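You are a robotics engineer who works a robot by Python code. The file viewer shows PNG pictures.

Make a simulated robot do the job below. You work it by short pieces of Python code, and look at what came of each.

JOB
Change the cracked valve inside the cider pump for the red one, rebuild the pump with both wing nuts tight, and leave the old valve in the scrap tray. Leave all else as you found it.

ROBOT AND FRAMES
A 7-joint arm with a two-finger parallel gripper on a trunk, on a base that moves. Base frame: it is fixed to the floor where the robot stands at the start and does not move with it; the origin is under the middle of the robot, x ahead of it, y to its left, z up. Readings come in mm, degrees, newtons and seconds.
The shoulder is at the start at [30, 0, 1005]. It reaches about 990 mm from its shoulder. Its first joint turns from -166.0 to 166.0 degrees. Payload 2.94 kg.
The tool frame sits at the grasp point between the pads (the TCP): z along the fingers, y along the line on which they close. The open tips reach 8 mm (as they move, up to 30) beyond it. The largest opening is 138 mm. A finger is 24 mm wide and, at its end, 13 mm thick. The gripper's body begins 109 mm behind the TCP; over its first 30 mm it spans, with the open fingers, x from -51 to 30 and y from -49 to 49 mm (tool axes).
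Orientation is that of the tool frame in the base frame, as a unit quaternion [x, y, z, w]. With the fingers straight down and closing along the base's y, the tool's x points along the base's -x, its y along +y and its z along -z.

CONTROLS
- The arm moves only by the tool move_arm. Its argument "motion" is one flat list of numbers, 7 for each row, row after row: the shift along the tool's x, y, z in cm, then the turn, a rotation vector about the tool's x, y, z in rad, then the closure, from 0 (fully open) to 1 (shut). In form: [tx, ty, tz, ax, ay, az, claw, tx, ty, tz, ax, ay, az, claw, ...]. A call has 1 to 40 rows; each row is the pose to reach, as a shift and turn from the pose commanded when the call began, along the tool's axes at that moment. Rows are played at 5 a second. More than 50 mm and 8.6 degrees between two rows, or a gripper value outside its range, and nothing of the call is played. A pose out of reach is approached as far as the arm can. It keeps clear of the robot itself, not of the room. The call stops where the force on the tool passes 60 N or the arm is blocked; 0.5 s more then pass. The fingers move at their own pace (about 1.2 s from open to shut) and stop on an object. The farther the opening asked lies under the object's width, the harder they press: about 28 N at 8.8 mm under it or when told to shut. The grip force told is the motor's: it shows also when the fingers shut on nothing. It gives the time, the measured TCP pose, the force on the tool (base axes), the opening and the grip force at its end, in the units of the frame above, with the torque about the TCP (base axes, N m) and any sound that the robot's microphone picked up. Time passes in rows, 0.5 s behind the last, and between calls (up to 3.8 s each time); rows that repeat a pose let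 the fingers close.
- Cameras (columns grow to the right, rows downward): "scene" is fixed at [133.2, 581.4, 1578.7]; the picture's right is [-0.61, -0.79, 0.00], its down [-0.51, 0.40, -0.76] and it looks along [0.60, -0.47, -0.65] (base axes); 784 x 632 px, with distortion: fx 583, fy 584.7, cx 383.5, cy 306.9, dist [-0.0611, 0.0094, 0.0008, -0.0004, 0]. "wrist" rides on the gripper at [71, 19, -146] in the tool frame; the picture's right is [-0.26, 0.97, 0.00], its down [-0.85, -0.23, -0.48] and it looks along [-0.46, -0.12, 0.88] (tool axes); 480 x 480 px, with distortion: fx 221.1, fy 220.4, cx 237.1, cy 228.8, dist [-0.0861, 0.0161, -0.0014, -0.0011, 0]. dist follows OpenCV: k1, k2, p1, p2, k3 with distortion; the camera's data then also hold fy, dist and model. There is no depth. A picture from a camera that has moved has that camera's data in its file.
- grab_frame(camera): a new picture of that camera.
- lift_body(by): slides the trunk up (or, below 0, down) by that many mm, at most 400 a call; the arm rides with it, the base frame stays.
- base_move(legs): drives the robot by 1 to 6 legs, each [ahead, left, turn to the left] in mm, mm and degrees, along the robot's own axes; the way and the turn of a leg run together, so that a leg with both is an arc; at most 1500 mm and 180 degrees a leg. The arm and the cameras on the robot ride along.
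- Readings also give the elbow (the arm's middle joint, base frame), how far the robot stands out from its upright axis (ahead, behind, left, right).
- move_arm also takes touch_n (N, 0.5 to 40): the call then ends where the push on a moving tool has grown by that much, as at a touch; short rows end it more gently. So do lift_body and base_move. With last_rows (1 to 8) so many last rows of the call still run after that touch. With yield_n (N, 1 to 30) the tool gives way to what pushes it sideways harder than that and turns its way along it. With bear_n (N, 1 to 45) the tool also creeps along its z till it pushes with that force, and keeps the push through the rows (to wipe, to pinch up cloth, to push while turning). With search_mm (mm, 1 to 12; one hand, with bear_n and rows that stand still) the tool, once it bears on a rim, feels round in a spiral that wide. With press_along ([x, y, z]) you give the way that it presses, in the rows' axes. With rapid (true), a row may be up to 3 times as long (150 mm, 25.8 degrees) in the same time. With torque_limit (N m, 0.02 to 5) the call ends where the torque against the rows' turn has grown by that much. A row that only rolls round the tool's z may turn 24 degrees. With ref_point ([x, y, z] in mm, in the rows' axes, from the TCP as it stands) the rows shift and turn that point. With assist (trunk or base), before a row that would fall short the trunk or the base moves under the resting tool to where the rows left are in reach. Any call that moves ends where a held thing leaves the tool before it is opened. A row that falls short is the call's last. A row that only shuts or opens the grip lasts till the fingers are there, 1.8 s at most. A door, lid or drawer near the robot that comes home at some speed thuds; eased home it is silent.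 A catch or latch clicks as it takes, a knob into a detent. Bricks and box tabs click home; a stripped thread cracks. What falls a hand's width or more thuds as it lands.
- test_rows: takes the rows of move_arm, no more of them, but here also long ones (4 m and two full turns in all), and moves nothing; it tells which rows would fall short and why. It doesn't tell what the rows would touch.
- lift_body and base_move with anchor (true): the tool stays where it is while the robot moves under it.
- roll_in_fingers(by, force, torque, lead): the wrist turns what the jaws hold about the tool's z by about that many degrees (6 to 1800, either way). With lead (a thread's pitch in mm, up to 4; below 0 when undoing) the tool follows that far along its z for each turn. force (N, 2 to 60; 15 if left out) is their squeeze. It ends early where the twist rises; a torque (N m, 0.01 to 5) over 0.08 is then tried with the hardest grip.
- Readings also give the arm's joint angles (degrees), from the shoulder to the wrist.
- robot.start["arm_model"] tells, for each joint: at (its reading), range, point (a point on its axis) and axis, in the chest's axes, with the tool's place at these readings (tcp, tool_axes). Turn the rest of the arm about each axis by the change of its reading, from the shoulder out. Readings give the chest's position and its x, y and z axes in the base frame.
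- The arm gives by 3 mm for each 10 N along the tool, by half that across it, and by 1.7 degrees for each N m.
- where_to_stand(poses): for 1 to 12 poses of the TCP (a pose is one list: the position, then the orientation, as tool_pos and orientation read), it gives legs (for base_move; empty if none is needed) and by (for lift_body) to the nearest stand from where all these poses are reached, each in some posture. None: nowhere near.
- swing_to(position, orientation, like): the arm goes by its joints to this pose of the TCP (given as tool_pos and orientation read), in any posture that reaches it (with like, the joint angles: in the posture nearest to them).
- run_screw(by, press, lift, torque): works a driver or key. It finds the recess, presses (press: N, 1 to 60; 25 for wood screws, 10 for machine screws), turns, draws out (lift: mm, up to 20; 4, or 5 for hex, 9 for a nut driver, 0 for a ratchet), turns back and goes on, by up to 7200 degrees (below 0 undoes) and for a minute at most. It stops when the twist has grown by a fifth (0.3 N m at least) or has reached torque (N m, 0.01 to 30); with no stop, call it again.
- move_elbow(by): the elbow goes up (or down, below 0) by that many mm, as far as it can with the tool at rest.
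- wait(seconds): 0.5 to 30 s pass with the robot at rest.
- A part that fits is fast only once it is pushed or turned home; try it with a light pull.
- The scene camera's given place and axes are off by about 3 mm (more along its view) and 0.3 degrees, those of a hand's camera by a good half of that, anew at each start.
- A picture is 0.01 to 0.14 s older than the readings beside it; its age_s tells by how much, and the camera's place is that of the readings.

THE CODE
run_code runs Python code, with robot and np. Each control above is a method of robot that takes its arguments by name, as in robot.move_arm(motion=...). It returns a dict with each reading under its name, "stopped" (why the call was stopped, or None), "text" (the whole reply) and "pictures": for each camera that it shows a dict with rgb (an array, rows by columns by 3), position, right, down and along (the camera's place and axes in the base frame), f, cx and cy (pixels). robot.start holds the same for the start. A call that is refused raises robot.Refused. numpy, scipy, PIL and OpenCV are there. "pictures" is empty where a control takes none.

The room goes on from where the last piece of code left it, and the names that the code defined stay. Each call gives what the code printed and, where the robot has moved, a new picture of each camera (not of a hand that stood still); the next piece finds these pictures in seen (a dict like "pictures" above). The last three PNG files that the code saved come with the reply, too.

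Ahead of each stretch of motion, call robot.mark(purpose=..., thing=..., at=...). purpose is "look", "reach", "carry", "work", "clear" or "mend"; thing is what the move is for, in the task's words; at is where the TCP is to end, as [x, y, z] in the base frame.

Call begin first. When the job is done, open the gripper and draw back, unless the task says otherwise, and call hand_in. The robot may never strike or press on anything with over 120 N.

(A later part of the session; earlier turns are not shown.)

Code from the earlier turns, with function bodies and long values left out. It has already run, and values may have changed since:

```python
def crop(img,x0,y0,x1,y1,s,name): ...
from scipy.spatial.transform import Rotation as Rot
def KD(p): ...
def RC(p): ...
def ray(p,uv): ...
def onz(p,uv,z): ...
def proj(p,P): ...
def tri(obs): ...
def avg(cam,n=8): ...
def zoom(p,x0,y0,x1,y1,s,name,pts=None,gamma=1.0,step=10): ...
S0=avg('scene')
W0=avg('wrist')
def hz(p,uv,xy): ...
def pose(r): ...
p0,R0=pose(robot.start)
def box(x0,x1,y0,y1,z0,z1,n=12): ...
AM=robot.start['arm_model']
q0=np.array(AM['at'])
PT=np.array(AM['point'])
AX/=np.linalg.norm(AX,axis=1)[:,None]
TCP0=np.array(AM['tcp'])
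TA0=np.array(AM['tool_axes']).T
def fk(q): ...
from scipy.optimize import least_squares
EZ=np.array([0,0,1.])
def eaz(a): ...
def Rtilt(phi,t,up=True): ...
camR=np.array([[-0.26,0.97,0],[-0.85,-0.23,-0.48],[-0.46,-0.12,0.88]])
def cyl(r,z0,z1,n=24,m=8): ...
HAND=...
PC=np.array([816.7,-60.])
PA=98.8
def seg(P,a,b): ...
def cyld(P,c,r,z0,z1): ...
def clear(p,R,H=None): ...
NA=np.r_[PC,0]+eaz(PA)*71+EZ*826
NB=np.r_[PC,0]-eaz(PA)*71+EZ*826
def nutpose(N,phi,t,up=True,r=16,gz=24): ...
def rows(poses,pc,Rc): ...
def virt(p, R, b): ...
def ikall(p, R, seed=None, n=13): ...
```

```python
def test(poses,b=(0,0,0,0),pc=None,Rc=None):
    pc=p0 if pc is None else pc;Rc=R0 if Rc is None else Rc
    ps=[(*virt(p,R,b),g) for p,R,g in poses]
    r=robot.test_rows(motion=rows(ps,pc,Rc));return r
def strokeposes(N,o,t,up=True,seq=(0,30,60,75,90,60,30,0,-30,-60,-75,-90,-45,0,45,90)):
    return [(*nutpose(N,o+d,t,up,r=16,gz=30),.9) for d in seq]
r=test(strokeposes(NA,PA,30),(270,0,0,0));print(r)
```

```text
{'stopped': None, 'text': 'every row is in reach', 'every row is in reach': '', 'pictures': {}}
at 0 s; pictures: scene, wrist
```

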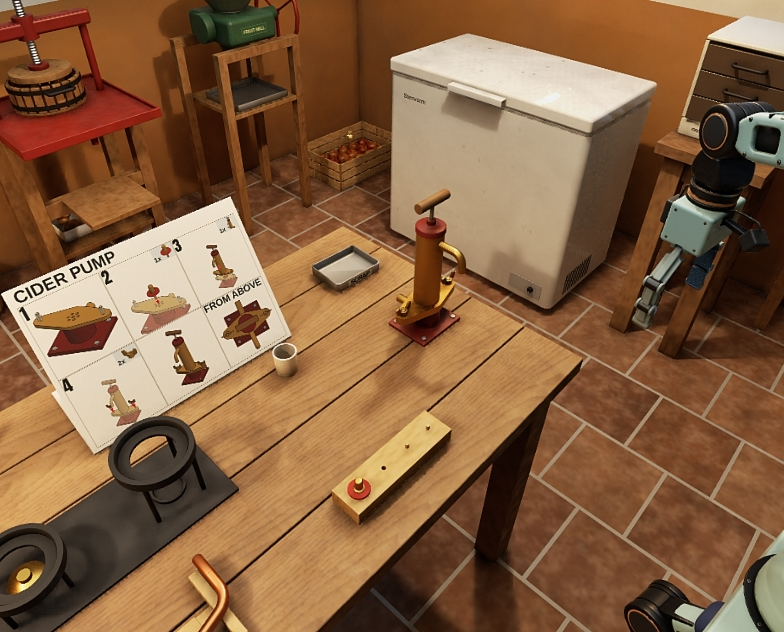

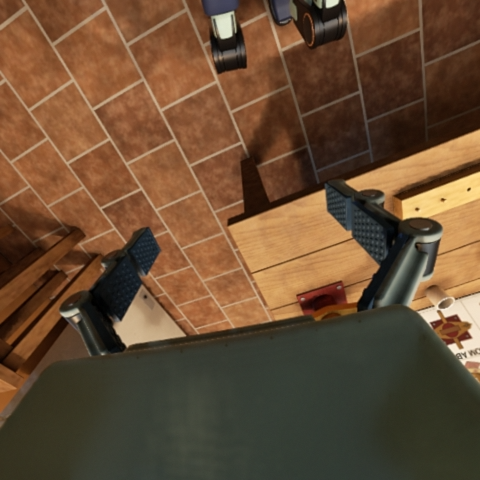

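```python
for b in [(250,0,0,0),(270,0,0,0),(290,0,0,0),(250,0,0,80),(270,0,0,80),(290,0,0,80),(270,-30,0,80),(270,0,0,150),(290,0,0,150)]:
    print(b)
    for N,o in((NA,PA),(NB,PA-180)):
        print('    ',test(strokeposes(N,o,30),b)['text'][:300])
```

```text
(250, 0, 0, 0)
     every row is in reach
     would fall short: row 3, 4, 5, 6, 7, 15, 16 (row 3: joint 6 at its end (1 is at the shoulder); short by 13.0 mm and 23.0 degrees; no clear posture reaches the last pose from here; it does with the base 100.0 mm ahead and 0.0 to the left; it does with the tool turned by [5.0, -30.0, 0.0] degrees abou
(270, 0, 0, 0)
     every row is in reach
     would fall short: row 3, 4, 6 (row 3: joint 6 at its end (1 is at the shoulder); short by 3.0 mm and 4.0 degrees; another posture of the arm reaches the last pose; with assist the robot looks for a place from which the rows are in reach)
(290, 0, 0, 0)
     every row is in reach
     every row is in reach
(250, 0, 0, 80)
     every row is in reach
     would fall short: row 3, 4, 5, 6, 7, 15, 16 (row 3: joint 6 at its end (1 is at the shoulder); short by 11.0 mm and 19.0 degrees; no clear posture reaches the last pose from here; it does with the base 100.0 mm ahead and 0.0 to the left; it does with the tool turned by [2.0, -15.0, 0.0] degrees abou
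(270, 0, 0, 80)
     every row is in reach
     every row is in reach
(290, 0, 0, 80)
     every row is in reach
     every row is in reach
(270, -30, 0, 80)
     every row is in reach
     every row is in reach
(270, 0, 0, 150)
     every row is in reach
     every row is in reach
(290, 0, 0, 150)
     every row is in reach
     every row is in reach
at 0 s; pictures: scene, wrist
```

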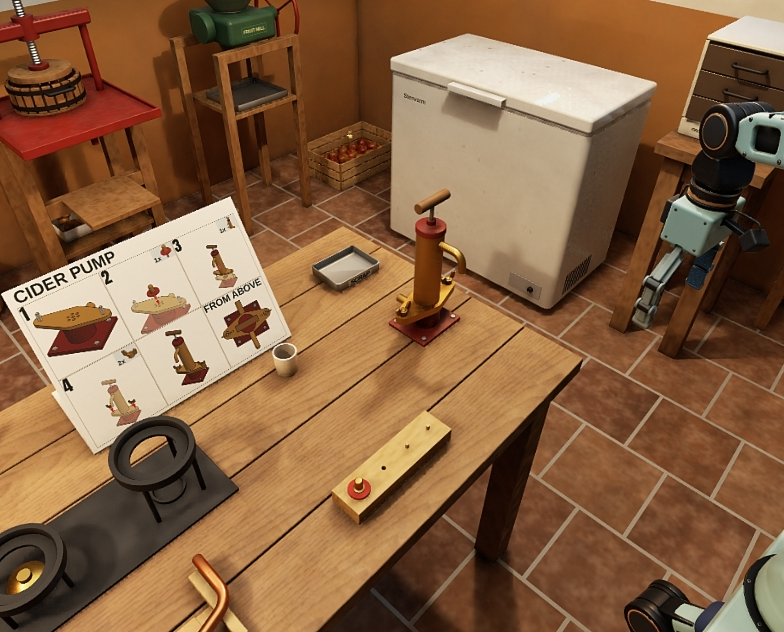

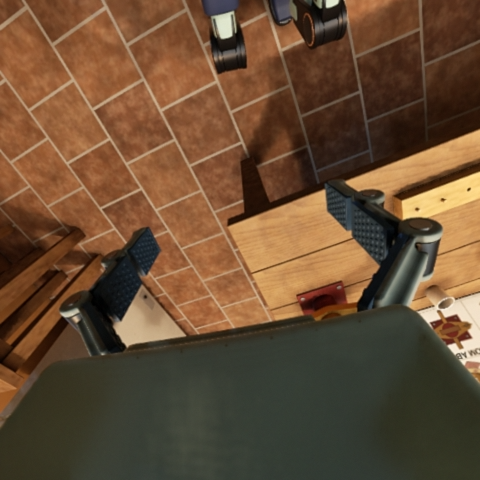

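```python
print('right knee',tri([(S0,(652,600)),(W0,(229,56))]))
for z in (400,450,500): print(z,onz(W0,(231,71),z),onz(W0,(329,44),z),onz(W0,(246,66),z),onz(W0,(217,73),z))
print('leg foot',[onz(S0,uv,0) for uv in[(474,548),(489,562),(503,552)]],[onz(W0,uv,0) for uv in [(240,158),(252,156)]])
b=(285,0,0,100)
V=np.array([555,302,800.])
Rd=lambda az:Rtilt(az,0)
print(test([(*nutpose(NA,PA,30),.9),(*nutpose(np.array([569,194,795.]),PA,30),.9),(*nutpose(np.array([576,142,795.]),-40,30),.9)],b)['text'])
print(test([(np.r_[PC,1010],Rd(8.8+90),.5),(np.r_[PC,1080],Rd(8.8+90),.5),(np.array([680,-150,950]),Rd(8.8+90),.5)],b)['text'])
print(test([(np.r_[PC,850],Rd(8.8),.5),(np.array([1072,-32,800]),Rtilt(180,25,False),.5),(V,Rd(8.8),.5)],b)['text'])
```

```text
right knee (array([ 182.2, -141.5,  409.7]), [8.23, 8.23])
400 [ 210.5 -149.   400. ] [213.8 141.4 400. ] [ 209.6 -103.2  400. ] [ 204.5 -190.3  400. ]
450 [ 217.9 -149.8  450. ] [220.9 121.8 450. ] [ 217.  -106.9  450. ] [ 212.2 -188.3  450. ]
500 [ 225.2 -150.5  500. ] [228.1 102.2 500. ] [ 224.4 -110.7  500. ] [ 220.  -186.4  500. ]
leg foot [array([ 615.4, -119.3,    0. ]), array([ 559.7, -123.2,    0. ]), array([ 555.8, -175.4,    0. ])] [array([ 536. , -204.3,    0. ]), array([ 542.3, -142. ,    0. ])]
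every row is in reach
every row is in reach
every row is in reach
at 0 s; pictures: scene, wrist
```

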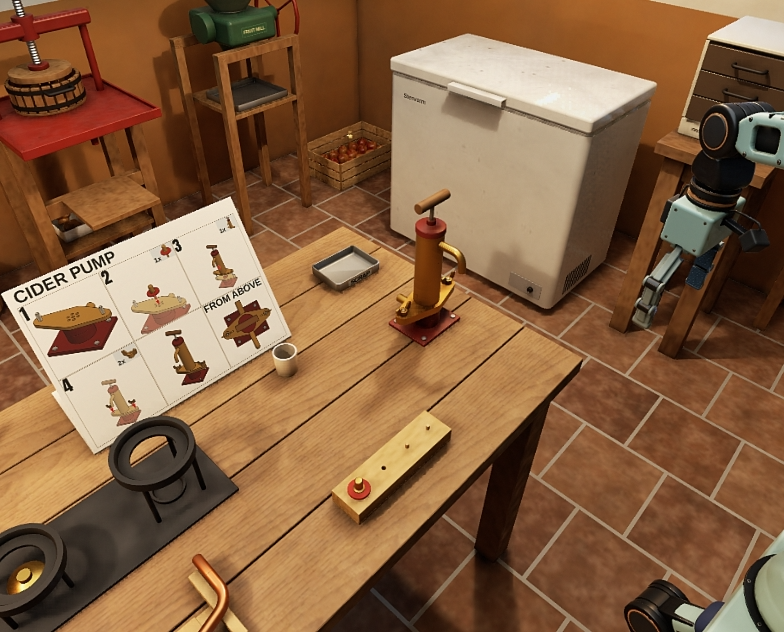

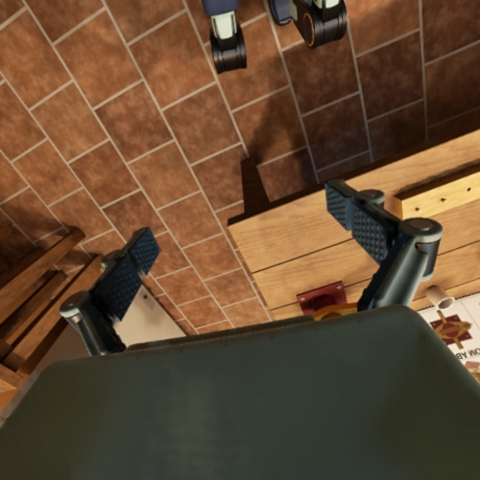

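```python
ok=True
for b in [(280,15,0,110),(272,20,0,110)]:
    t=test(strokeposes(NB,PA-180,30),b)['text'];print(b,t[:200])
    if b[0]==280: ok=t.startswith('every')
def show(r,keys=('time_s','tool_pos','orientation','contact_force','torque','gripper_width','grasp_force','joint angles')):
    print('stopped:',r['stopped'],{k:r.get(k) for k in keys})
if ok:
    robot.mark(purpose='reach',thing='left wing nut',at=[675,-165,1133])
    r=robot.lift_body(by=110);print(r['text'])
    r=robot.base_move(legs=[[282,14,0]]);print(r['text'])
```

```text
(280, 15, 0, 110) every row is in reach
(272, 20, 0, 110) every row is in reach
time_s: 1.9
tool_pos: [393.1, -179.5, 1131.8]
orientation: [0.0, 1.0, -0.001, 0.0]
contact_force: [0.4, -0.5, -0.7]
torque: [-0.01, 0.01, 0.02]
gripper_width: 137.8
grasp_force: 0.0
joint angles: [18.7, 4.2, -8.1, 102.4, 0.6, 73.5, -27.0]
elbow: [86.3, -25.6, 1469.7]
trunk travel left (down, up): [-335.0, 119.0]
robot x, y, heading: [-2.4, 1.7, -0.1]
stands out: [444.0, 283.0, 283.0, 283.0]
chest position: [-0.5, -0.1, 1115.6]
chest axes: [[1.0, 0.0, 0.0], [0.0, 1.0, 0.0], [0.0, 0.0, 1.0]]
time_s: 4.1
tool_pos: [675.4, -165.7, 1134.4]
orientation: [0.0, 1.0, -0.001, 0.0]
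contact_force: [-0.4, -0.2, -0.3]
torque: [-0.03, 0.03, -0.03]
gripper_width: 137.8
grasp_force: 0.1
joint angles: [18.7, 4.2, -8.1, 102.3, 0.6, 73.6, -27.0]
elbow: [370.0, -8.5, 1472.5]
trunk travel left (down, up): [-336.0, 118.0]
robot x, y, heading: [281.2, 14.3, -0.1]
stands out: [444.0, 283.0, 283.0, 283.0]
chest position: [283.4, 14.6, 1114.5]
chest axes: [[1.0, 0.0, -0.0002], [0.0, 1.0, 0.0], [0.0002, 0.0, 1.0]]
at 4 s; pictures: scene, wrist
```

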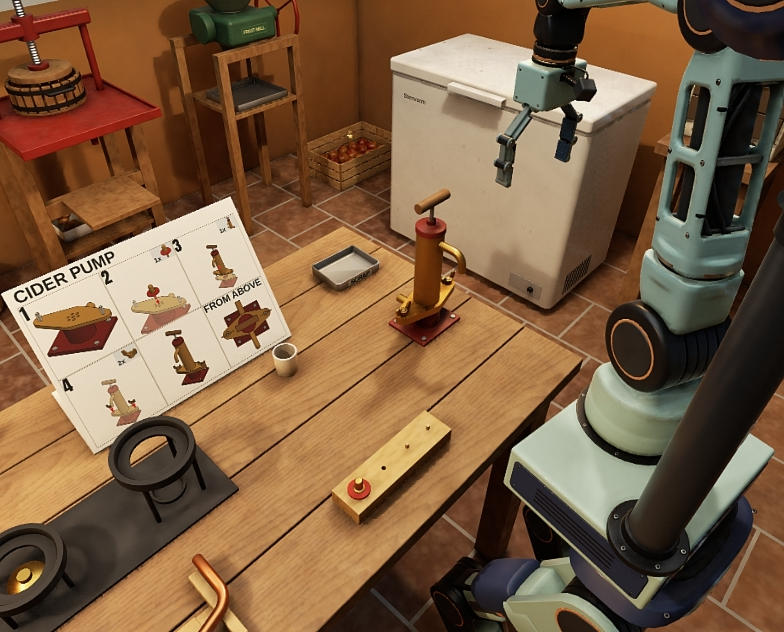

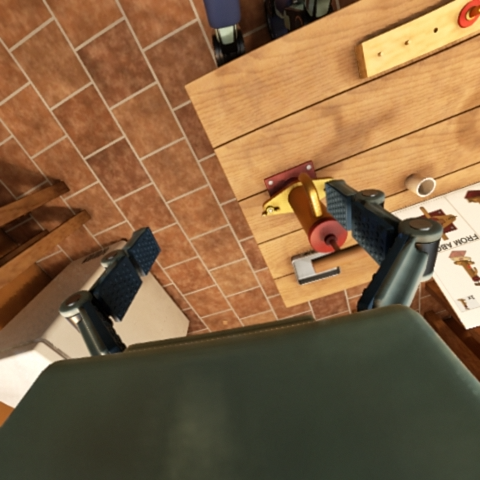

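```python
last=r
W1=avg('wrist');S1=avg('scene',4)
zoom(W1,250,150,360,295,8,'a.png',gamma=.85,pts=proj(W1,[NA,NB,np.r_[PC,991],np.r_[PC,1042],[782.8,-110.6,761.1],[767.9,-15.9,762]]))
zoom(W1,340,0,480,90,7,'b.png',gamma=.85,pts=proj(W1,[[576.1,141.9,785.8],[568.6,193.8,786.3],[561.2,248.1,783.6],[555,302,786]]))
```

```text
at 4 s; pictures: a.png, b.png
```

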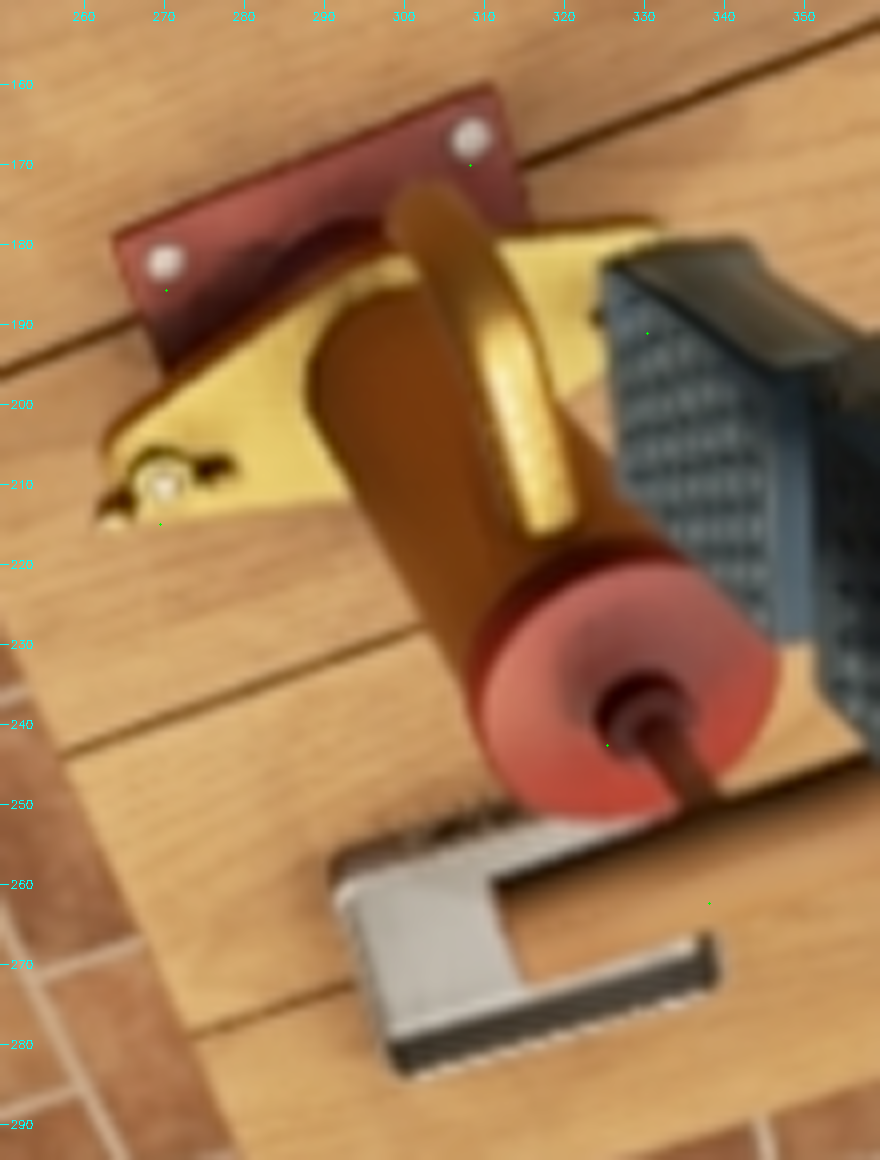

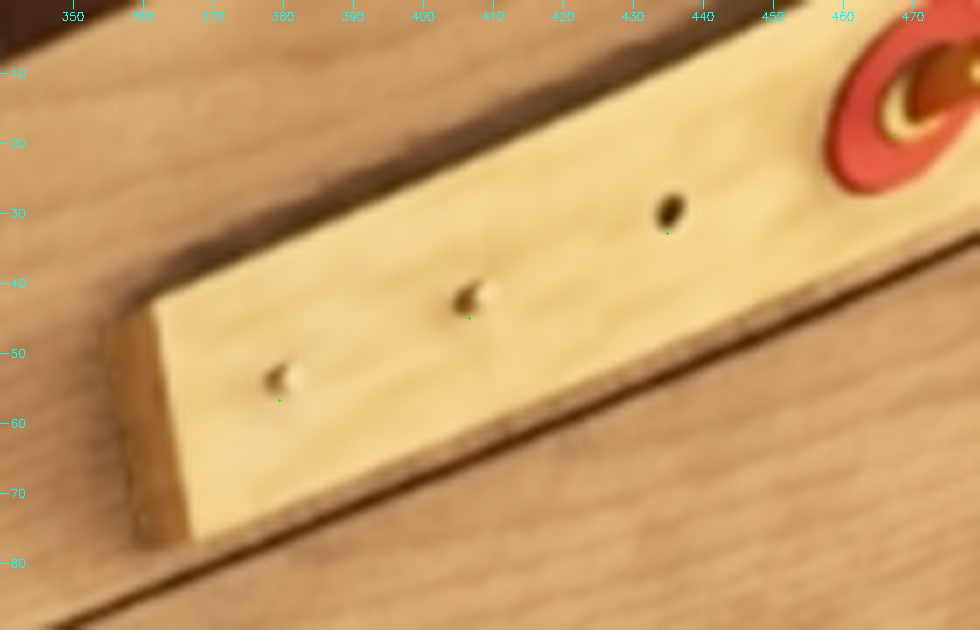

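```python
from scipy.spatial.transform import Slerp
from scipy.ndimage import gaussian_filter1d
print(W1['position'],pose(last)[0]+pose(last)[1]@[71,19,-146])
print('boltR',tri([(S0,(452.5,315.4)),(W1,(270.2,182.2))]),'boltL',tri([(S0,(423.5,337.6)),(W1,(308.2,166.5))]))
print('nutB',tri([(S0,(447.8,278.4)),(W1,(270,210))]),'cap',tri([(S0,(430.4,225)),(W1,(328.3,235.5))]))
print('hole',tri([(S0,(383.2,467.4)),(W1,(435.3,29.7))]))
def ang(Ra,Rb): return np.degrees(np.linalg.norm(Rot.from_matrix(Ra.T@Rb).as_rotvec()))
def path(wps,v=42,w=7.8,sm=0.9,ease=1.5,minrows=2):
    # wps: (p,R,g[,speed]) ; returns rows of a rounded, eased path
    P=[];Q=[];G=[];dt=0.05
    for a,b in zip(wps[:-1],wps[1:]):
        vv=b[3] if len(b)>3 else v
        T=max(np.linalg.norm(np.array(b[0])-a[0])/vv,ang(a[1],b[1])/w,0.05);n=int(np.ceil(T/dt))
        s=np.arange(n)/n;sl=Slerp([0,1],Rot.from_matrix([a[1],b[1]]))
        P+=list(np.array(a[0])+s[:,None]*(np.array(b[0])-a[0]));Q+=list(sl(s).as_quat());G+=list(a[2]+s*(b[2]-a[2]))
    P.append(np.array(wps[-1][0],float));Q.append(Rot.from_matrix(wps[-1][1]).as_quat());G.append(wps[-1][2])
    Q=np.array(Q)
    for i in range(1,len(Q)):
        if Q[i]@Q[i-1]<0:Q[i]*=-1
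    A=np.c_[np.array(P),Q,G];k=int(2*sm/dt)
    A=np.vstack([np.repeat(A[:1],k,0),A,np.repeat(A[-1:],k,0)])
    if sm>0:A=gaussian_filter1d(A,sm/dt*0.66,axis=0,mode='nearest',truncate=3)
    cut=int(k*0.45);A=A[cut:len(A)-cut]
    n=max(minrows,int(np.ceil((len(A)-1)*dt)));idx=np.round(np.linspace(0,len(A)-1,n+1)).astype(int)[1:]
    out=[(A[i,:3],Rot.from_quat(A[i,3:7]).as_matrix(),float(np.clip(A[i,7],0,1))) for i in idx]
    out[-1]=(np.array(wps[-1][0],float),wps[-1][1],wps[-1][2]);return out
CMD=[*pose(last),0.0]
LOG=[]
def go(poses,**kw):
    global last
    for i in range(0,len(poses),40):
        ch=poses[i:i+40]
        r=robot.move_arm(motion=rows(ch,CMD[0],CMD[1]),**kw);last=r;LOG.append((ch[-1],r))
        if r['stopped']:
            CMD[0],CMD[1]=pose(r);CMD[2]=ch[-1][2];show(r);return r
        CMD[0],CMD[1],CMD[2]=np.array(ch[-1][0]),ch[-1][1],ch[-1][2]
    return r
def rep(r=None):
    r=r or last;p,R=pose(r)
    print('t',r['time_s'],'pos',p,'err',p-CMD[0],'rot err',np.degrees(Rot.from_matrix(R@CMD[1].T).as_rotvec()),'F',r['contact_force'],'T',r['torque'],'w',r['gripper_width'],r['grasp_force'],'q',r['joint angles'],'stop',r['stopped'],{k:v for k,v in r.items() if k not in robot.start and k!='pictures'})
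def chk(ps):
    c=[clear(p,R) for p,R,g in ps];print(len(ps),'rows; min clear',min(c),'|',robot.test_rows(motion=rows(ps[:40],CMD[0],CMD[1]))['text'][:300])
PC=np.array([811.,-58.]);NA=np.r_[PC,0]+eaz(PA)*71+EZ*826;NB=np.r_[PC,0]-eaz(PA)*71+EZ*826
pa,Ra=nutpose(NA,PA,30,gz=30)
pre=pa+eaz(PA)*12+EZ*42
mid=Slerp([0,1],Rot.from_matrix([CMD[1],Ra]))
ps=path([tuple(CMD),(np.array([740,50,1080.]),mid(.6).as_matrix(),.5),(pre+eaz(PA)*25+EZ*50,Ra,.8),(pre,Ra,.8,25)])
chk(ps)
```

```text
[ 605.7 -146.1 1280.1] [ 604.4 -146.4 1280.4]
boltR (array([ 775.8, -107.7,  766.9]), [3.96, 3.96]) boltL (array([761.6, -14.1, 766.8]), [4.08, 4.08])
nutB (array([ 816.9, -125.3,  831.8]), [3.87, 3.87]) cap (array([805.8, -54.6, 995.4]), [3.57, 3.57])
hole (array([559.1, 247.9, 786.5]), [2.74, 2.74])
18 rows; min clear (np.float64(61.4), 'handle') | every row is in reach
at 4 s; pictures: scene, wrist
```

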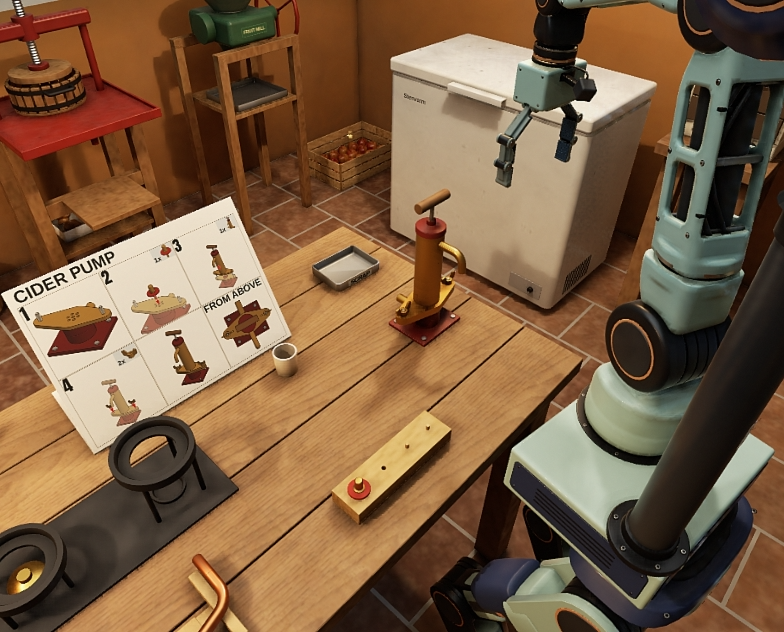

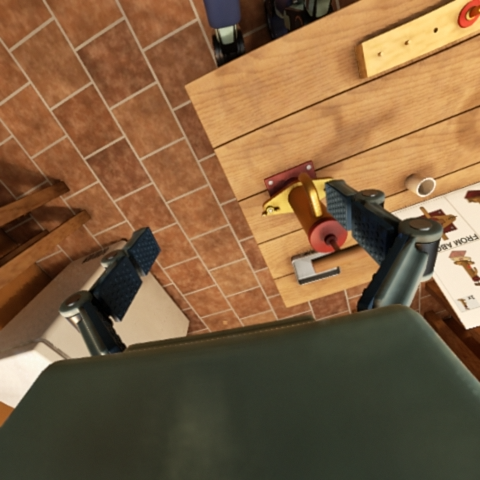

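```python
robot.mark(purpose='reach',thing='left wing nut',at=list(map(float,pre)))
r=go(ps);rep()
W2=avg('wrist')
zoom(W2,170,130,330,290,6,'a.png',gamma=.85,pts=proj(W2,[NA,pose(r)[0]+pose(r)[1]@[0,0,30]]))
```

```text
t 8.2 pos [795.4  53.5 894.3] err [ 1.8 -1.2  0.3] rot err [ 0.2 -0.   0.2] F [-0.5, 0.2, -0.2] T [0.0, 0.01, 0.01] w 27.7 0.0 q [-11.7, 37.9, 11.5, 103.7, -45.3, 55.9, -45.8] stop None {"joints allow a turn about the tool's z of": [300.0, -140.0]}
at 8 s; pictures: scene, wrist, a.png
```

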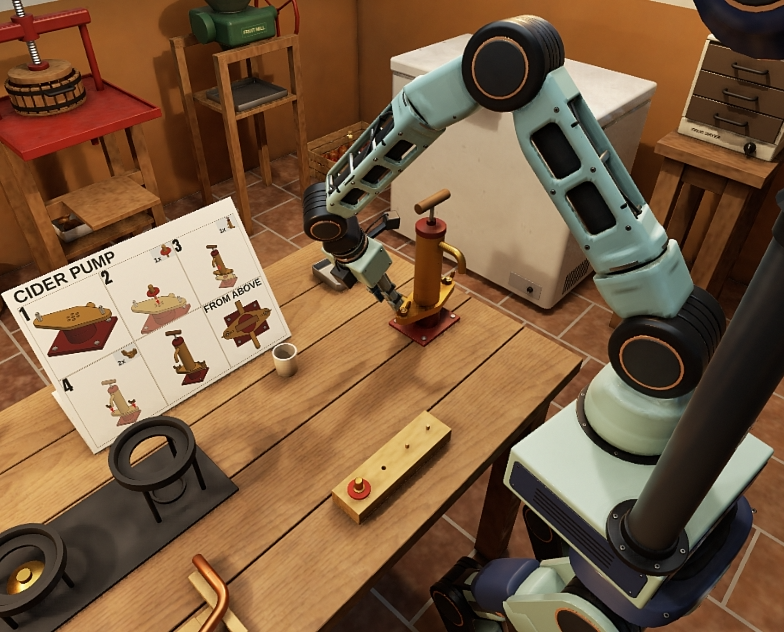

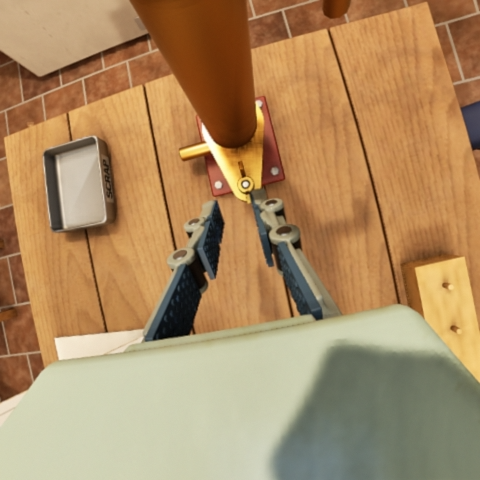

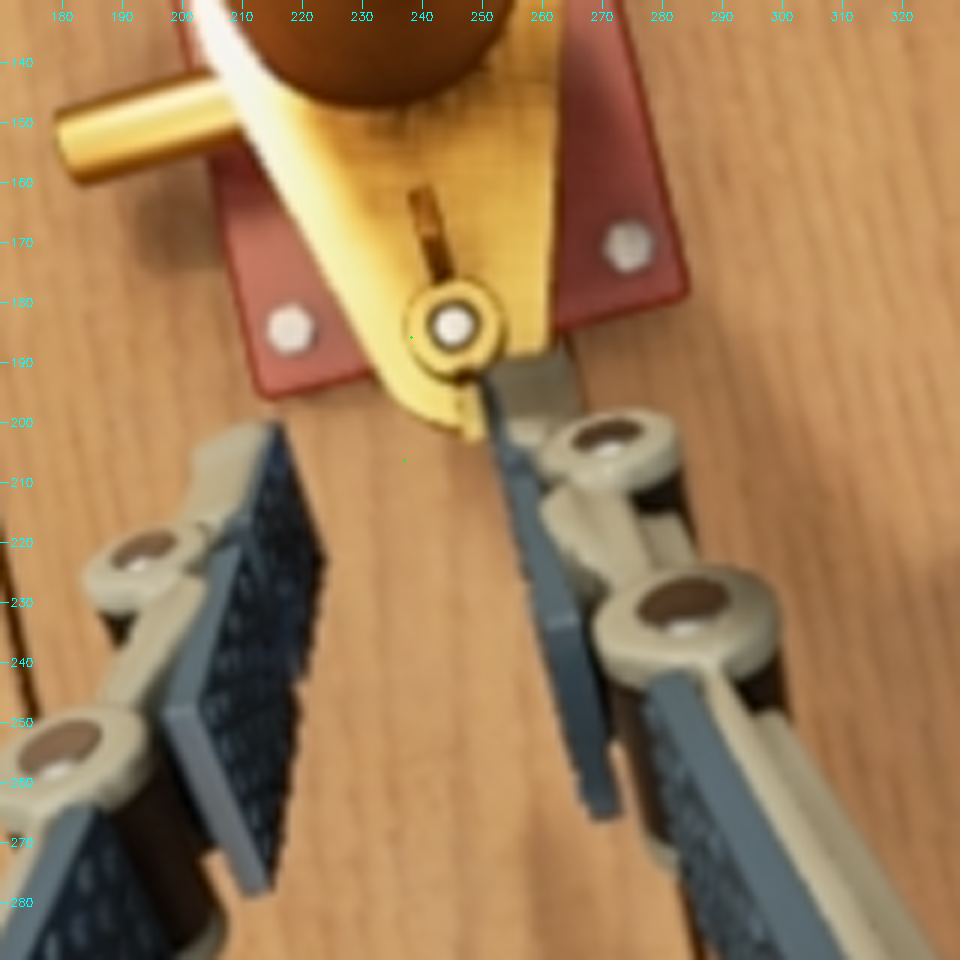

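```python
S2=avg('scene',4)
print('boltL',tri([(W2,(274.7,170.6)),(W1,(308.2,166.5))]),tri([(W2,(274.7,170.6)),(S0,(423.5,337.6))]))
print('corner',tri([(W2,(284.8,178.5)),(W1,(311.3,160))]),tri([(W2,(284.8,178.5)),(S0,(423.6,344.6))]))
print('stud A',tri([(W2,(245.2,183.8)),(S0,(403.2,310))]))
p,R=pose(last)
def totool(pic,r):
    p,R=pose(r);q=dict(pic);q['position']=R.T@(pic['position']-p)
    for k in('right','down','along'):q[k]=R.T@pic[k]
    return q
T2=totool(W2,last);print(T2['position'],np.round(RC(T2),4).tolist())
T0=totool(W0,robot.start);print(T0['position'],np.round(RC(T0),4).tolist())
def onplane(pic,uv,ax,val):
    o,d=ray(pic,uv);return o+d*(val-o[ax])/d[ax]
print('tip L +x',onplane(T2,(215.5,199.8),0,12),'tip L -x',onplane(T2,(224,222.5),1,-13.85),onplane(T2,(224,222.5),0,-12),'tip R +x',onplane(T2,(249.3,190.5),0,12),onplane(T2,(262.8,187.5),0,12))
print('pad top',onplane(T2,(201,247.5),0,12),onplane(T2,(215,277.5),0,-12),onplane(T2,(260,234),0,12))
zoom(W2,225,150,270,210,16,'a.png',gamma=1,step=5)
zoom(S2,360,260,440,335,12,'b.png',gamma=.7,pts=proj(S2,p+np.array([[12,-14,30],[-12,-14,30],[12,14,30],[-12,14,30],[0,0,0]])@R.T))
zoom(W2,400,250,480,350,8,'c.png')
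```

```text
boltL (array([757.5, -16. , 766.7]), [0.32, 0.32]) (array([759.2, -10.9, 774.7]), [3.04, 3.04])
corner (array([745.3,  -5.5, 762. ]), [0.73, 0.73]) (array([747. ,  -0.6, 770.3]), [2.87, 2.87])
stud A (array([793.1,  16. , 838.2]), [2.95, 2.95])
[  70.8   19.5 -146.4] [[-0.2645, 0.9644, -0.0003], [-0.8478, -0.2327, -0.4766], [-0.4597, -0.1259, 0.8791]]
[  69.3   19.2 -146.7] [[-0.2627, 0.9649, -0.0008], [-0.8488, -0.2316, -0.4752], [-0.4587, -0.1241, 0.8799]]
tip L +x [ 12.  -15.   25.5] tip L -x [ -8.7 -13.8  22.7] [-12.  -15.2  29.6] tip R +x [12.  13.8 26.7] [12.  25.  25.5]
pad top [ 12.  -17.  -45.5] [-12.  -17.  -43.4] [ 12.   15.9 -45.8]
at 8 s; pictures: a.png, b.png, c.png
```

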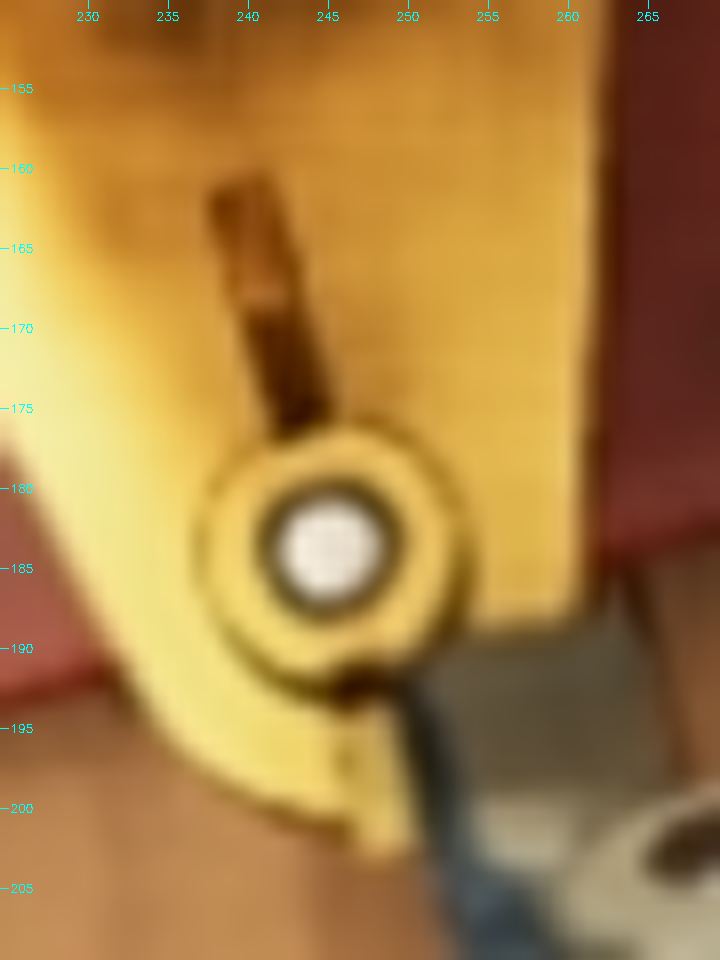

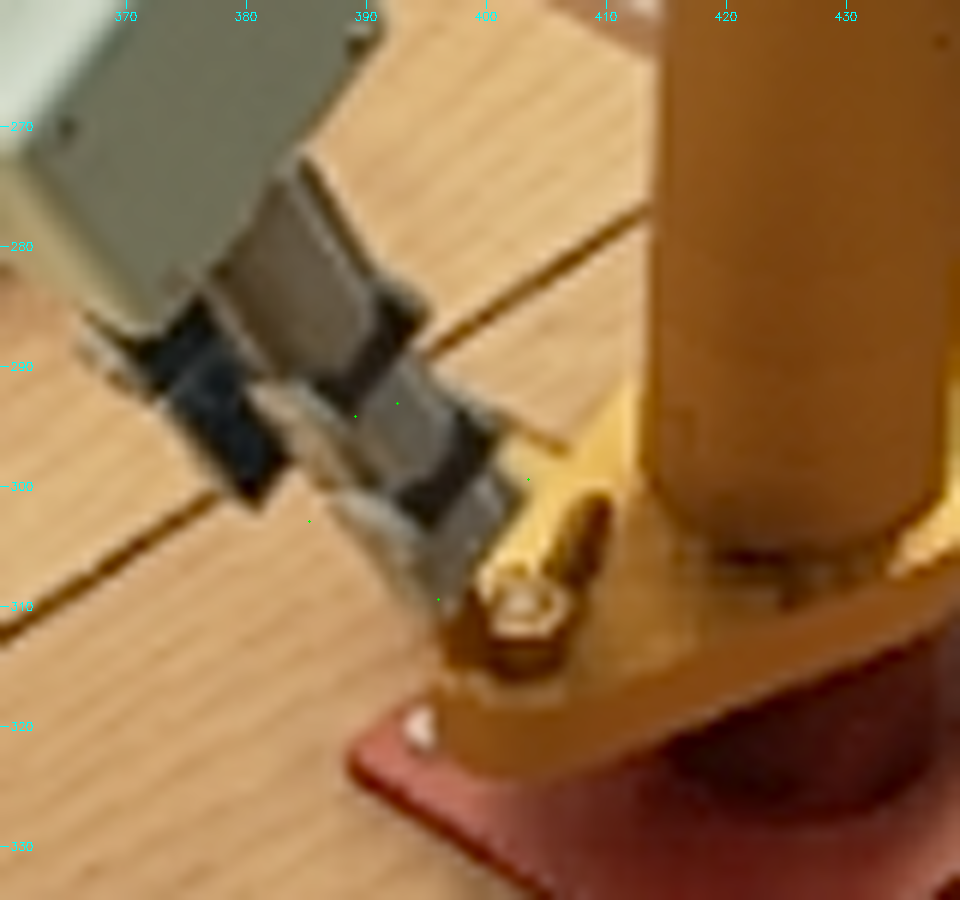

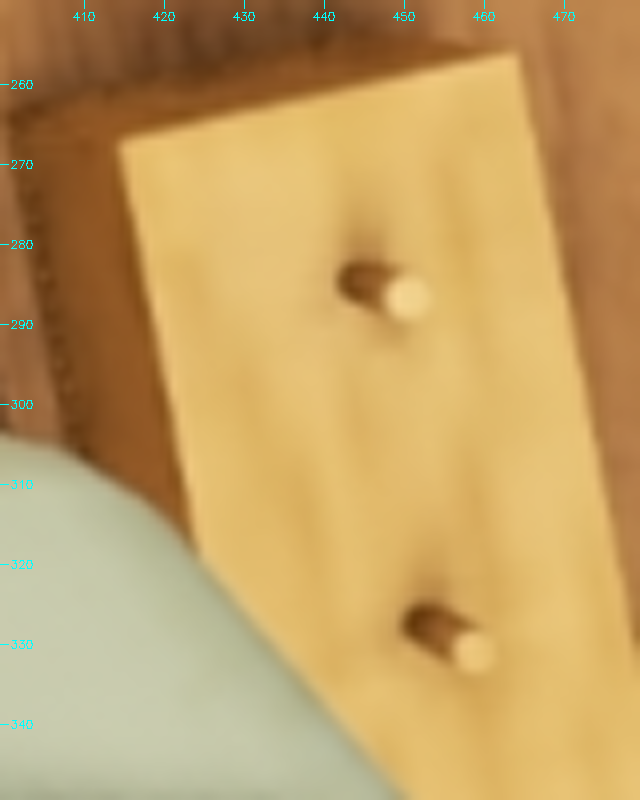

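```python
obs={'boltL':((423.5,337.6),(308.2,166.5),(274.7,170.6)),'pc':((423.6,344.6),(311.3,160),(284.8,178.5)),
'peg1':((427.5,425.8),(381.3,53),(450.5,286.8)),'peg2':((406.6,444.3),(408.8,41.3),(458.8,331)),'rc':((451,429.3),(361.3,42.6),(464.3,256)),'rc2':((425,410),(367,77),(414.3,267.2))}
for k,(s,a,b) in obs.items():
    X,e=tri([(W1,a),(W2,b)]);print(k,X,e,'scene px off',np.array(s)-proj(S0,X)[0])
for off in[(-2,1.5),(-3,2)]:
    pass
X,e=tri([(W1,obs['boltL'][1]),(W2,obs['boltL'][2])]);off=np.array(obs['boltL'][0])-proj(S0,X)[0]
print('stud A',tri([(W2,(245,183.8)),(S0,np.array((403.2,310))-off)]))
print('stud B',tri([(W1,(270,210)),(S0,np.array((447.8,278.4))-off)]))
print('cap',tri([(W1,(328.3,235.5)),(S0,np.array((430.4,225))-off)]))
for z in(830,833,836):print(z,onz(W2,(245,183.8),z),onz(W1,(270,210),z))
print('bolt spacing',np.linalg.norm(onz(W2,(274.7,170.6),766.7)-onz(W2,(218.2,184.5),766.7)),onz(W2,(274.7,170.6),766.7)-onz(W2,(218.2,184.5),766.7))
zoom(S0,392,295,416,325,32,'a.png',gamma=.7,step=5)
zoom(S0,436,266,460,290,32,'b.png',gamma=.7,step=5)
zoom(S0,110,340,150,375,20,'c.png',gamma=.8,step=5)
```

```text
boltL [757.5 -16.  766.7] [0.32, 0.32] scene px off [-3.7 -1.8]
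pc [745.3  -5.5 762. ] [0.73, 0.73] scene px off [-3.6 -2. ]
peg1 [571.2 140.8 796.4] [1.32, 1.32] scene px off [-3.2 -0.6]
peg2 [564.1 192.2 796.7] [1.44, 1.44] scene px off [-3.2 -0.3]
rc [545.7 108.8 787.2] [1.21, 1.21] scene px off [-3.6 -0.7]
rc2 [604.8 117.4 786.5] [1.19, 1.19] scene px off [-2.7 -1.2]
stud A (array([792. ,  11.6, 831.3]), [0.45, 0.45])
stud B (array([ 812.4, -127.1,  832.1]), [0.41, 0.41])
cap (array([801. , -56.4, 996.3]), [0.05, 0.05])
830 [792.3  11.7 830. ] [ 813.8 -126.8  830. ]
833 [792.1  12.3 833. ] [ 812.4 -127.   833. ]
836 [791.8  13.  836. ] [ 811.  -127.1  836. ]
bolt spacing 76.96388138127662 [-76.2 -10.6   0. ]
at 8 s; pictures: a.png, b.png, c.png
```

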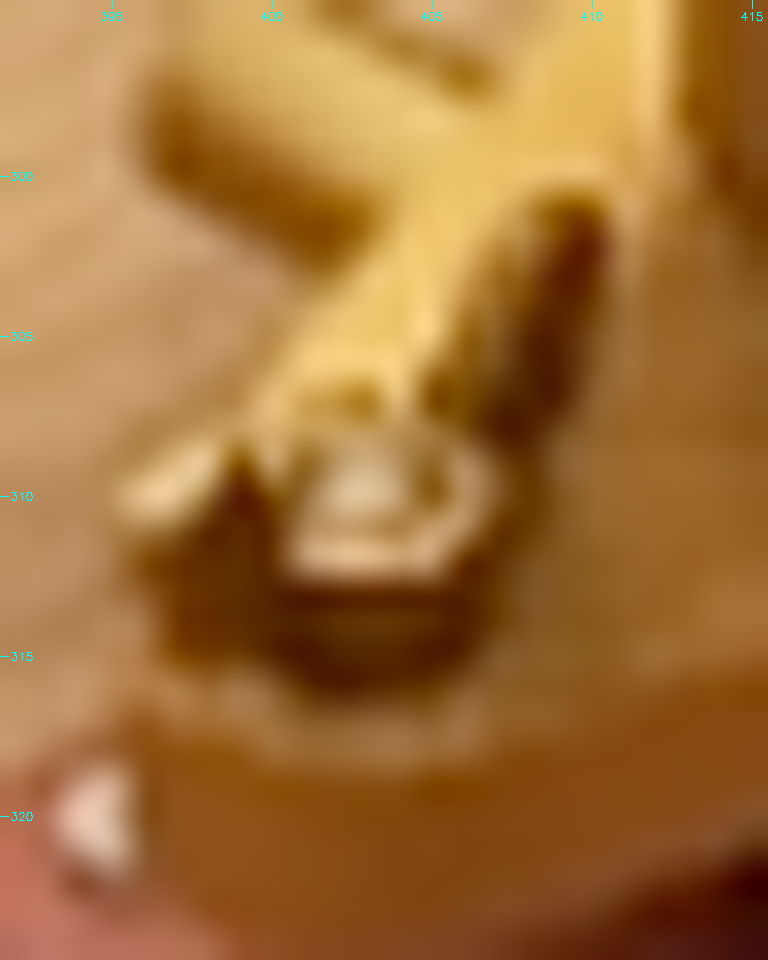

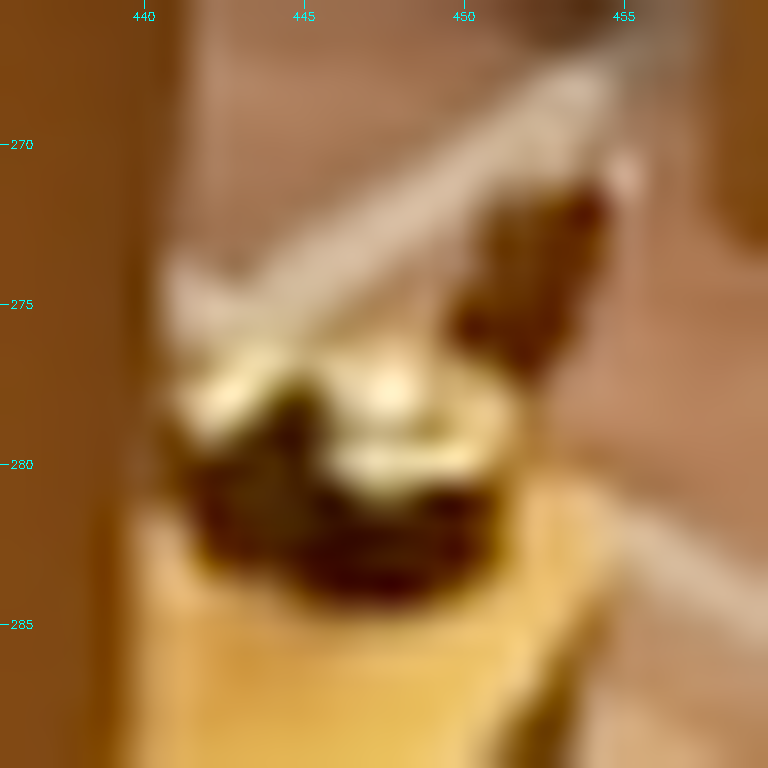

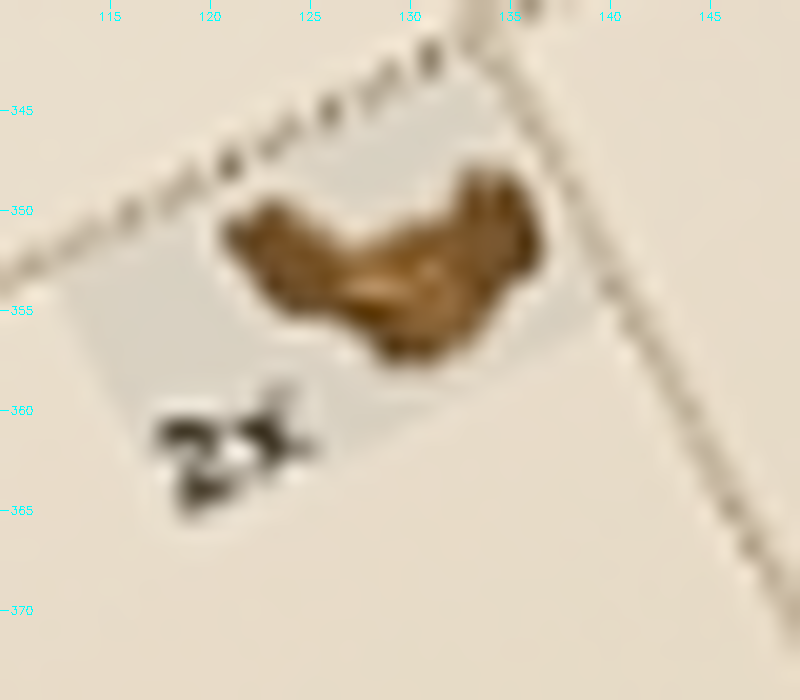

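```python
NA=np.array([792.,11.7,831.5]);NB=np.array([812.6,-127.,831.5]);PC=((NA+NB)/2)[:2];PA=98.45
print('wing tip',tri([(W2,(239.5,162)),(S0,np.array((409.3,301))-off)]))
a=onz(W2,(239.3,161),840);b=onz(W2,(248.3,202.5),840);print(a,b,np.linalg.norm(a-b),np.degrees(np.arctan2(*(b-a)[1::-1])),(a+b)/2)
CAMT=np.array([70.2,19.4,-146.3]);CAMR=(RC(T2)+RC(T0))/2;u_,_,v_=np.linalg.svd(CAMR);CAMR=u_@v_
def campose(pic):
    R=RC(pic).T@CAMR;u_,_,v_=np.linalg.svd(R);R=u_@v_;return pic['position']-R@CAMT,R
print(campose(W2)[0],pose(last)[0],CMD[0],np.degrees(Rot.from_matrix(campose(W2)[1]@CMD[1].T).as_rotvec()).round(2))
CMD[0]=(campose(W2)[0]+pose(last)[0])/2;CMD[1]=campose(W2)[1]
def nutpose(N,phi,t=30,up=True,r=18,gz=26,dz=-3):
    R=Rtilt(phi,t,up);return N+eaz(phi)*r+EZ*dz-R[:,2]*gz,R
G=lambda w:1-w/138.
pa,Ra=nutpose(NA,98.5)
ps=path([tuple(CMD),(pa+EZ*16,Ra,G(18),20),(pa,Ra,G(18),10)],sm=.6)
robot.mark(purpose='reach',thing='left wing nut',at=list(map(float,pa)))
r=go(ps,touch_n=6);rep()
W3=avg('wrist');print(campose(W3)[0]-CMD[0],onz(W3,(245,183.8),831.5))
zoom(W3,200,150,280,240,11,'a.png',pts=proj(W3,[NA]))
```

```text
wing tip (array([795.2,  -7.4, 842.7]), [0.38, 0.38])
[795.4  -9.6 840. ] [789.7  32.7 840. ] 42.73578768241017 97.58730844487351 [792.6  11.5 840. ]
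[795.4  53.1 894.7] [795.4  53.5 894.3] [793.6  54.7 894. ] [ 0.2 -0.1  0.2]
t 10.5 pos [787.   42.7 850.1] err [-0.4  0.3 -0.9] rot err [-0.2  0.1  0. ] F [-0.1, 0.6, 0.2] T [-0.03, -0.02, 0.0] w 17.5 0.1 q [-12.5, 42.2, 9.4, 105.4, -48.2, 51.5, -41.4] stop None {"joints allow a turn about the tool's z of": [300.0, -140.0]}
[ 0.2 -0.1 -0.9] [780.5  10.9 831.5]
at 10 s; pictures: scene, wrist, a.png
```

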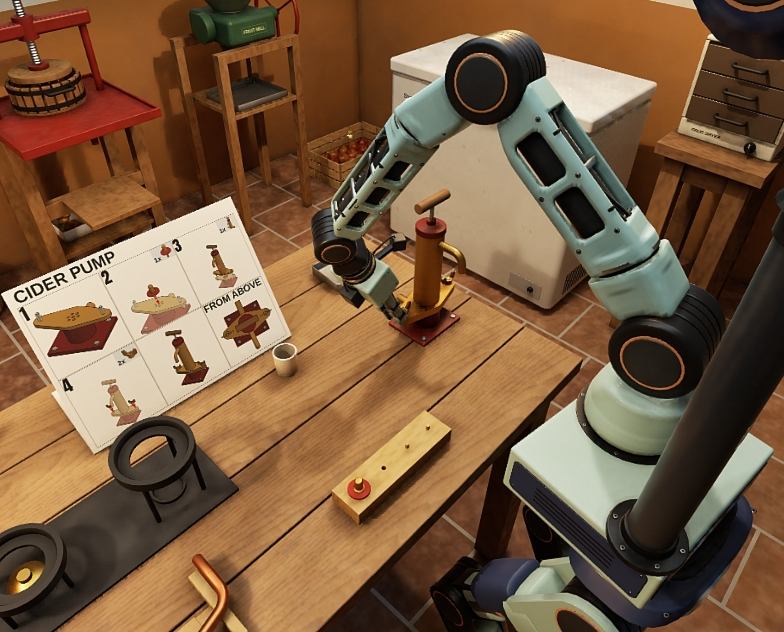

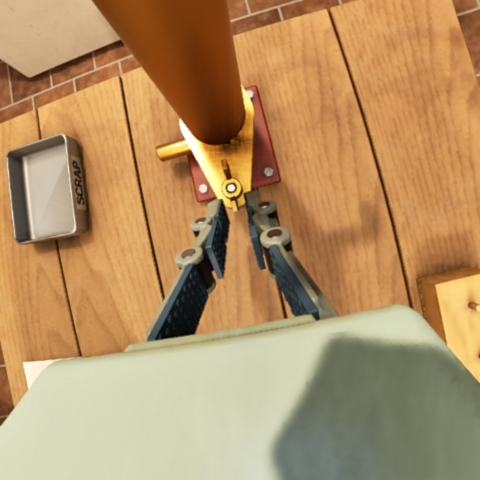

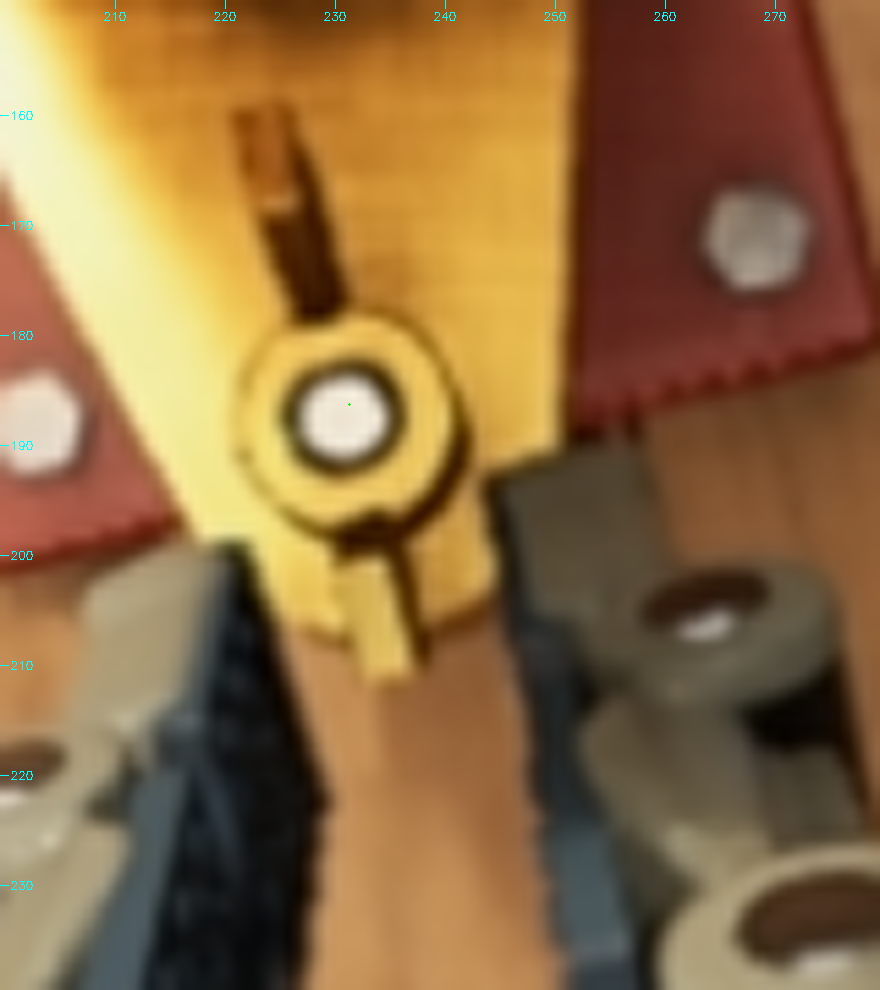

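```python
from scipy.ndimage import map_coordinates
def ring(pic,guess,r_in=3.3,r_dark=4.6,r_out=6.3,zc=831.5,rng=3.0):
    # centre of the dark ring (nut's bore) in world xy at height zc
    g=pic['rgb'].astype(float).mean(2);a=np.linspace(0,2*np.pi,36,endpoint=False);c=np.c_[np.cos(a),np.sin(a),0*a]
    def sc(x,y):
        C=np.array([x,y,zc]);v=[]
        for rr in(r_dark,r_out):
            uv=proj(pic,C+c*rr);v.append(map_coordinates(g,[uv[:,1],uv[:,0]],order=1))
        return np.mean(v[1]-v[0])
    best=max(((sc(guess[0]+dx,guess[1]+dy),dx,dy) for dx in np.arange(-rng,rng+.01,.5) for dy in np.arange(-rng,rng+.01,.5)))
    x,y=guess[0]+best[1],guess[1]+best[2]
    best=max(((sc(x+dx,y+dy),dx,dy) for dx in np.arange(-.5,.51,.1) for dy in np.arange(-.5,.51,.1)))
    return np.array([x+best[1],y+best[2],zc]),round(best[0],1)
print(ring(W2,NA,r_dark=4.2),ring(W3,NA,r_dark=4.2),onz(W3,(230.7,187.5),831.5))
a=onz(W3,(223.5,159),840);b=onz(W3,(235,211.5),840);print(np.degrees(np.arctan2(*(b-a)[1::-1])))
def axtorque(r,N):
    p,R=pose(r);return r['torque'][2]+np.cross((p-N)/1000,r['contact_force'])[2]
def turned(p,R,N,deg,dz=0):
    Z=Rot.from_euler('z',deg,degrees=True).as_matrix();return N+Z@(p-N)+EZ*dz,Z@R
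NA=np.array([792.3,12.4,831.5])
robot.mark(purpose='work',thing='left wing nut',at=list(map(float,turned(CMD[0],CMD[1],NA,90)[0])))
r=go([(CMD[0],CMD[1],1.0)]*2);rep();print('tau',axtorque(r,NA))
gp,gR=CMD[0].copy(),CMD[1].copy()
r=go([(*turned(gp,gR,NA,d),1.0) for d in (2,5,8,11,14,17,20)],touch_n=30);rep();print('tau',axtorque(r,NA))
W4=avg('wrist',4);zoom(W4,200,150,280,240,11,'a.png',pts=proj(W4,[NA]))
```

```text
(array([792.2,  12.1, 831.5]), np.float64(79.3)) (array([792.4,  12.6, 831.5]), np.float64(96.7)) [792.6  12.7 831.5]
97.53038241764888
t 11.4 pos [785.2  45.  849. ] err [-2.2  2.6 -2. ] rot err [-0.   0.3 -0. ] F [-2.5, 2.1, 0.9] T [0.05, 0.03, -0.05] w 3.8 25.7 q [-12.5, 42.2, 9.4, 105.4, -48.1, 51.5, -41.5] stop None {'mean force': [-1.66, 1.48, -0.27], "joints allow a turn about the tool's z of": [300.0, -140.0]}
tau 0.016590000000000202
t 13.2 pos [775.6  40.7 850.4] err [-1.9  1.8 -0.6] rot err [-0.2  0.  -0.1] F [-0.8, 1.3, 0.2] T [-0.02, 0.01, -0.04] w 3.8 25.5 q [-13.8, 36.6, 7.6, 117.8, -62.5, 39.4, -44.2] stop None {"joints allow a turn about the tool's z of": [320.0, -130.0]}
tau -0.0390699999999999
at 13 s; pictures: scene, wrist, a.png
```

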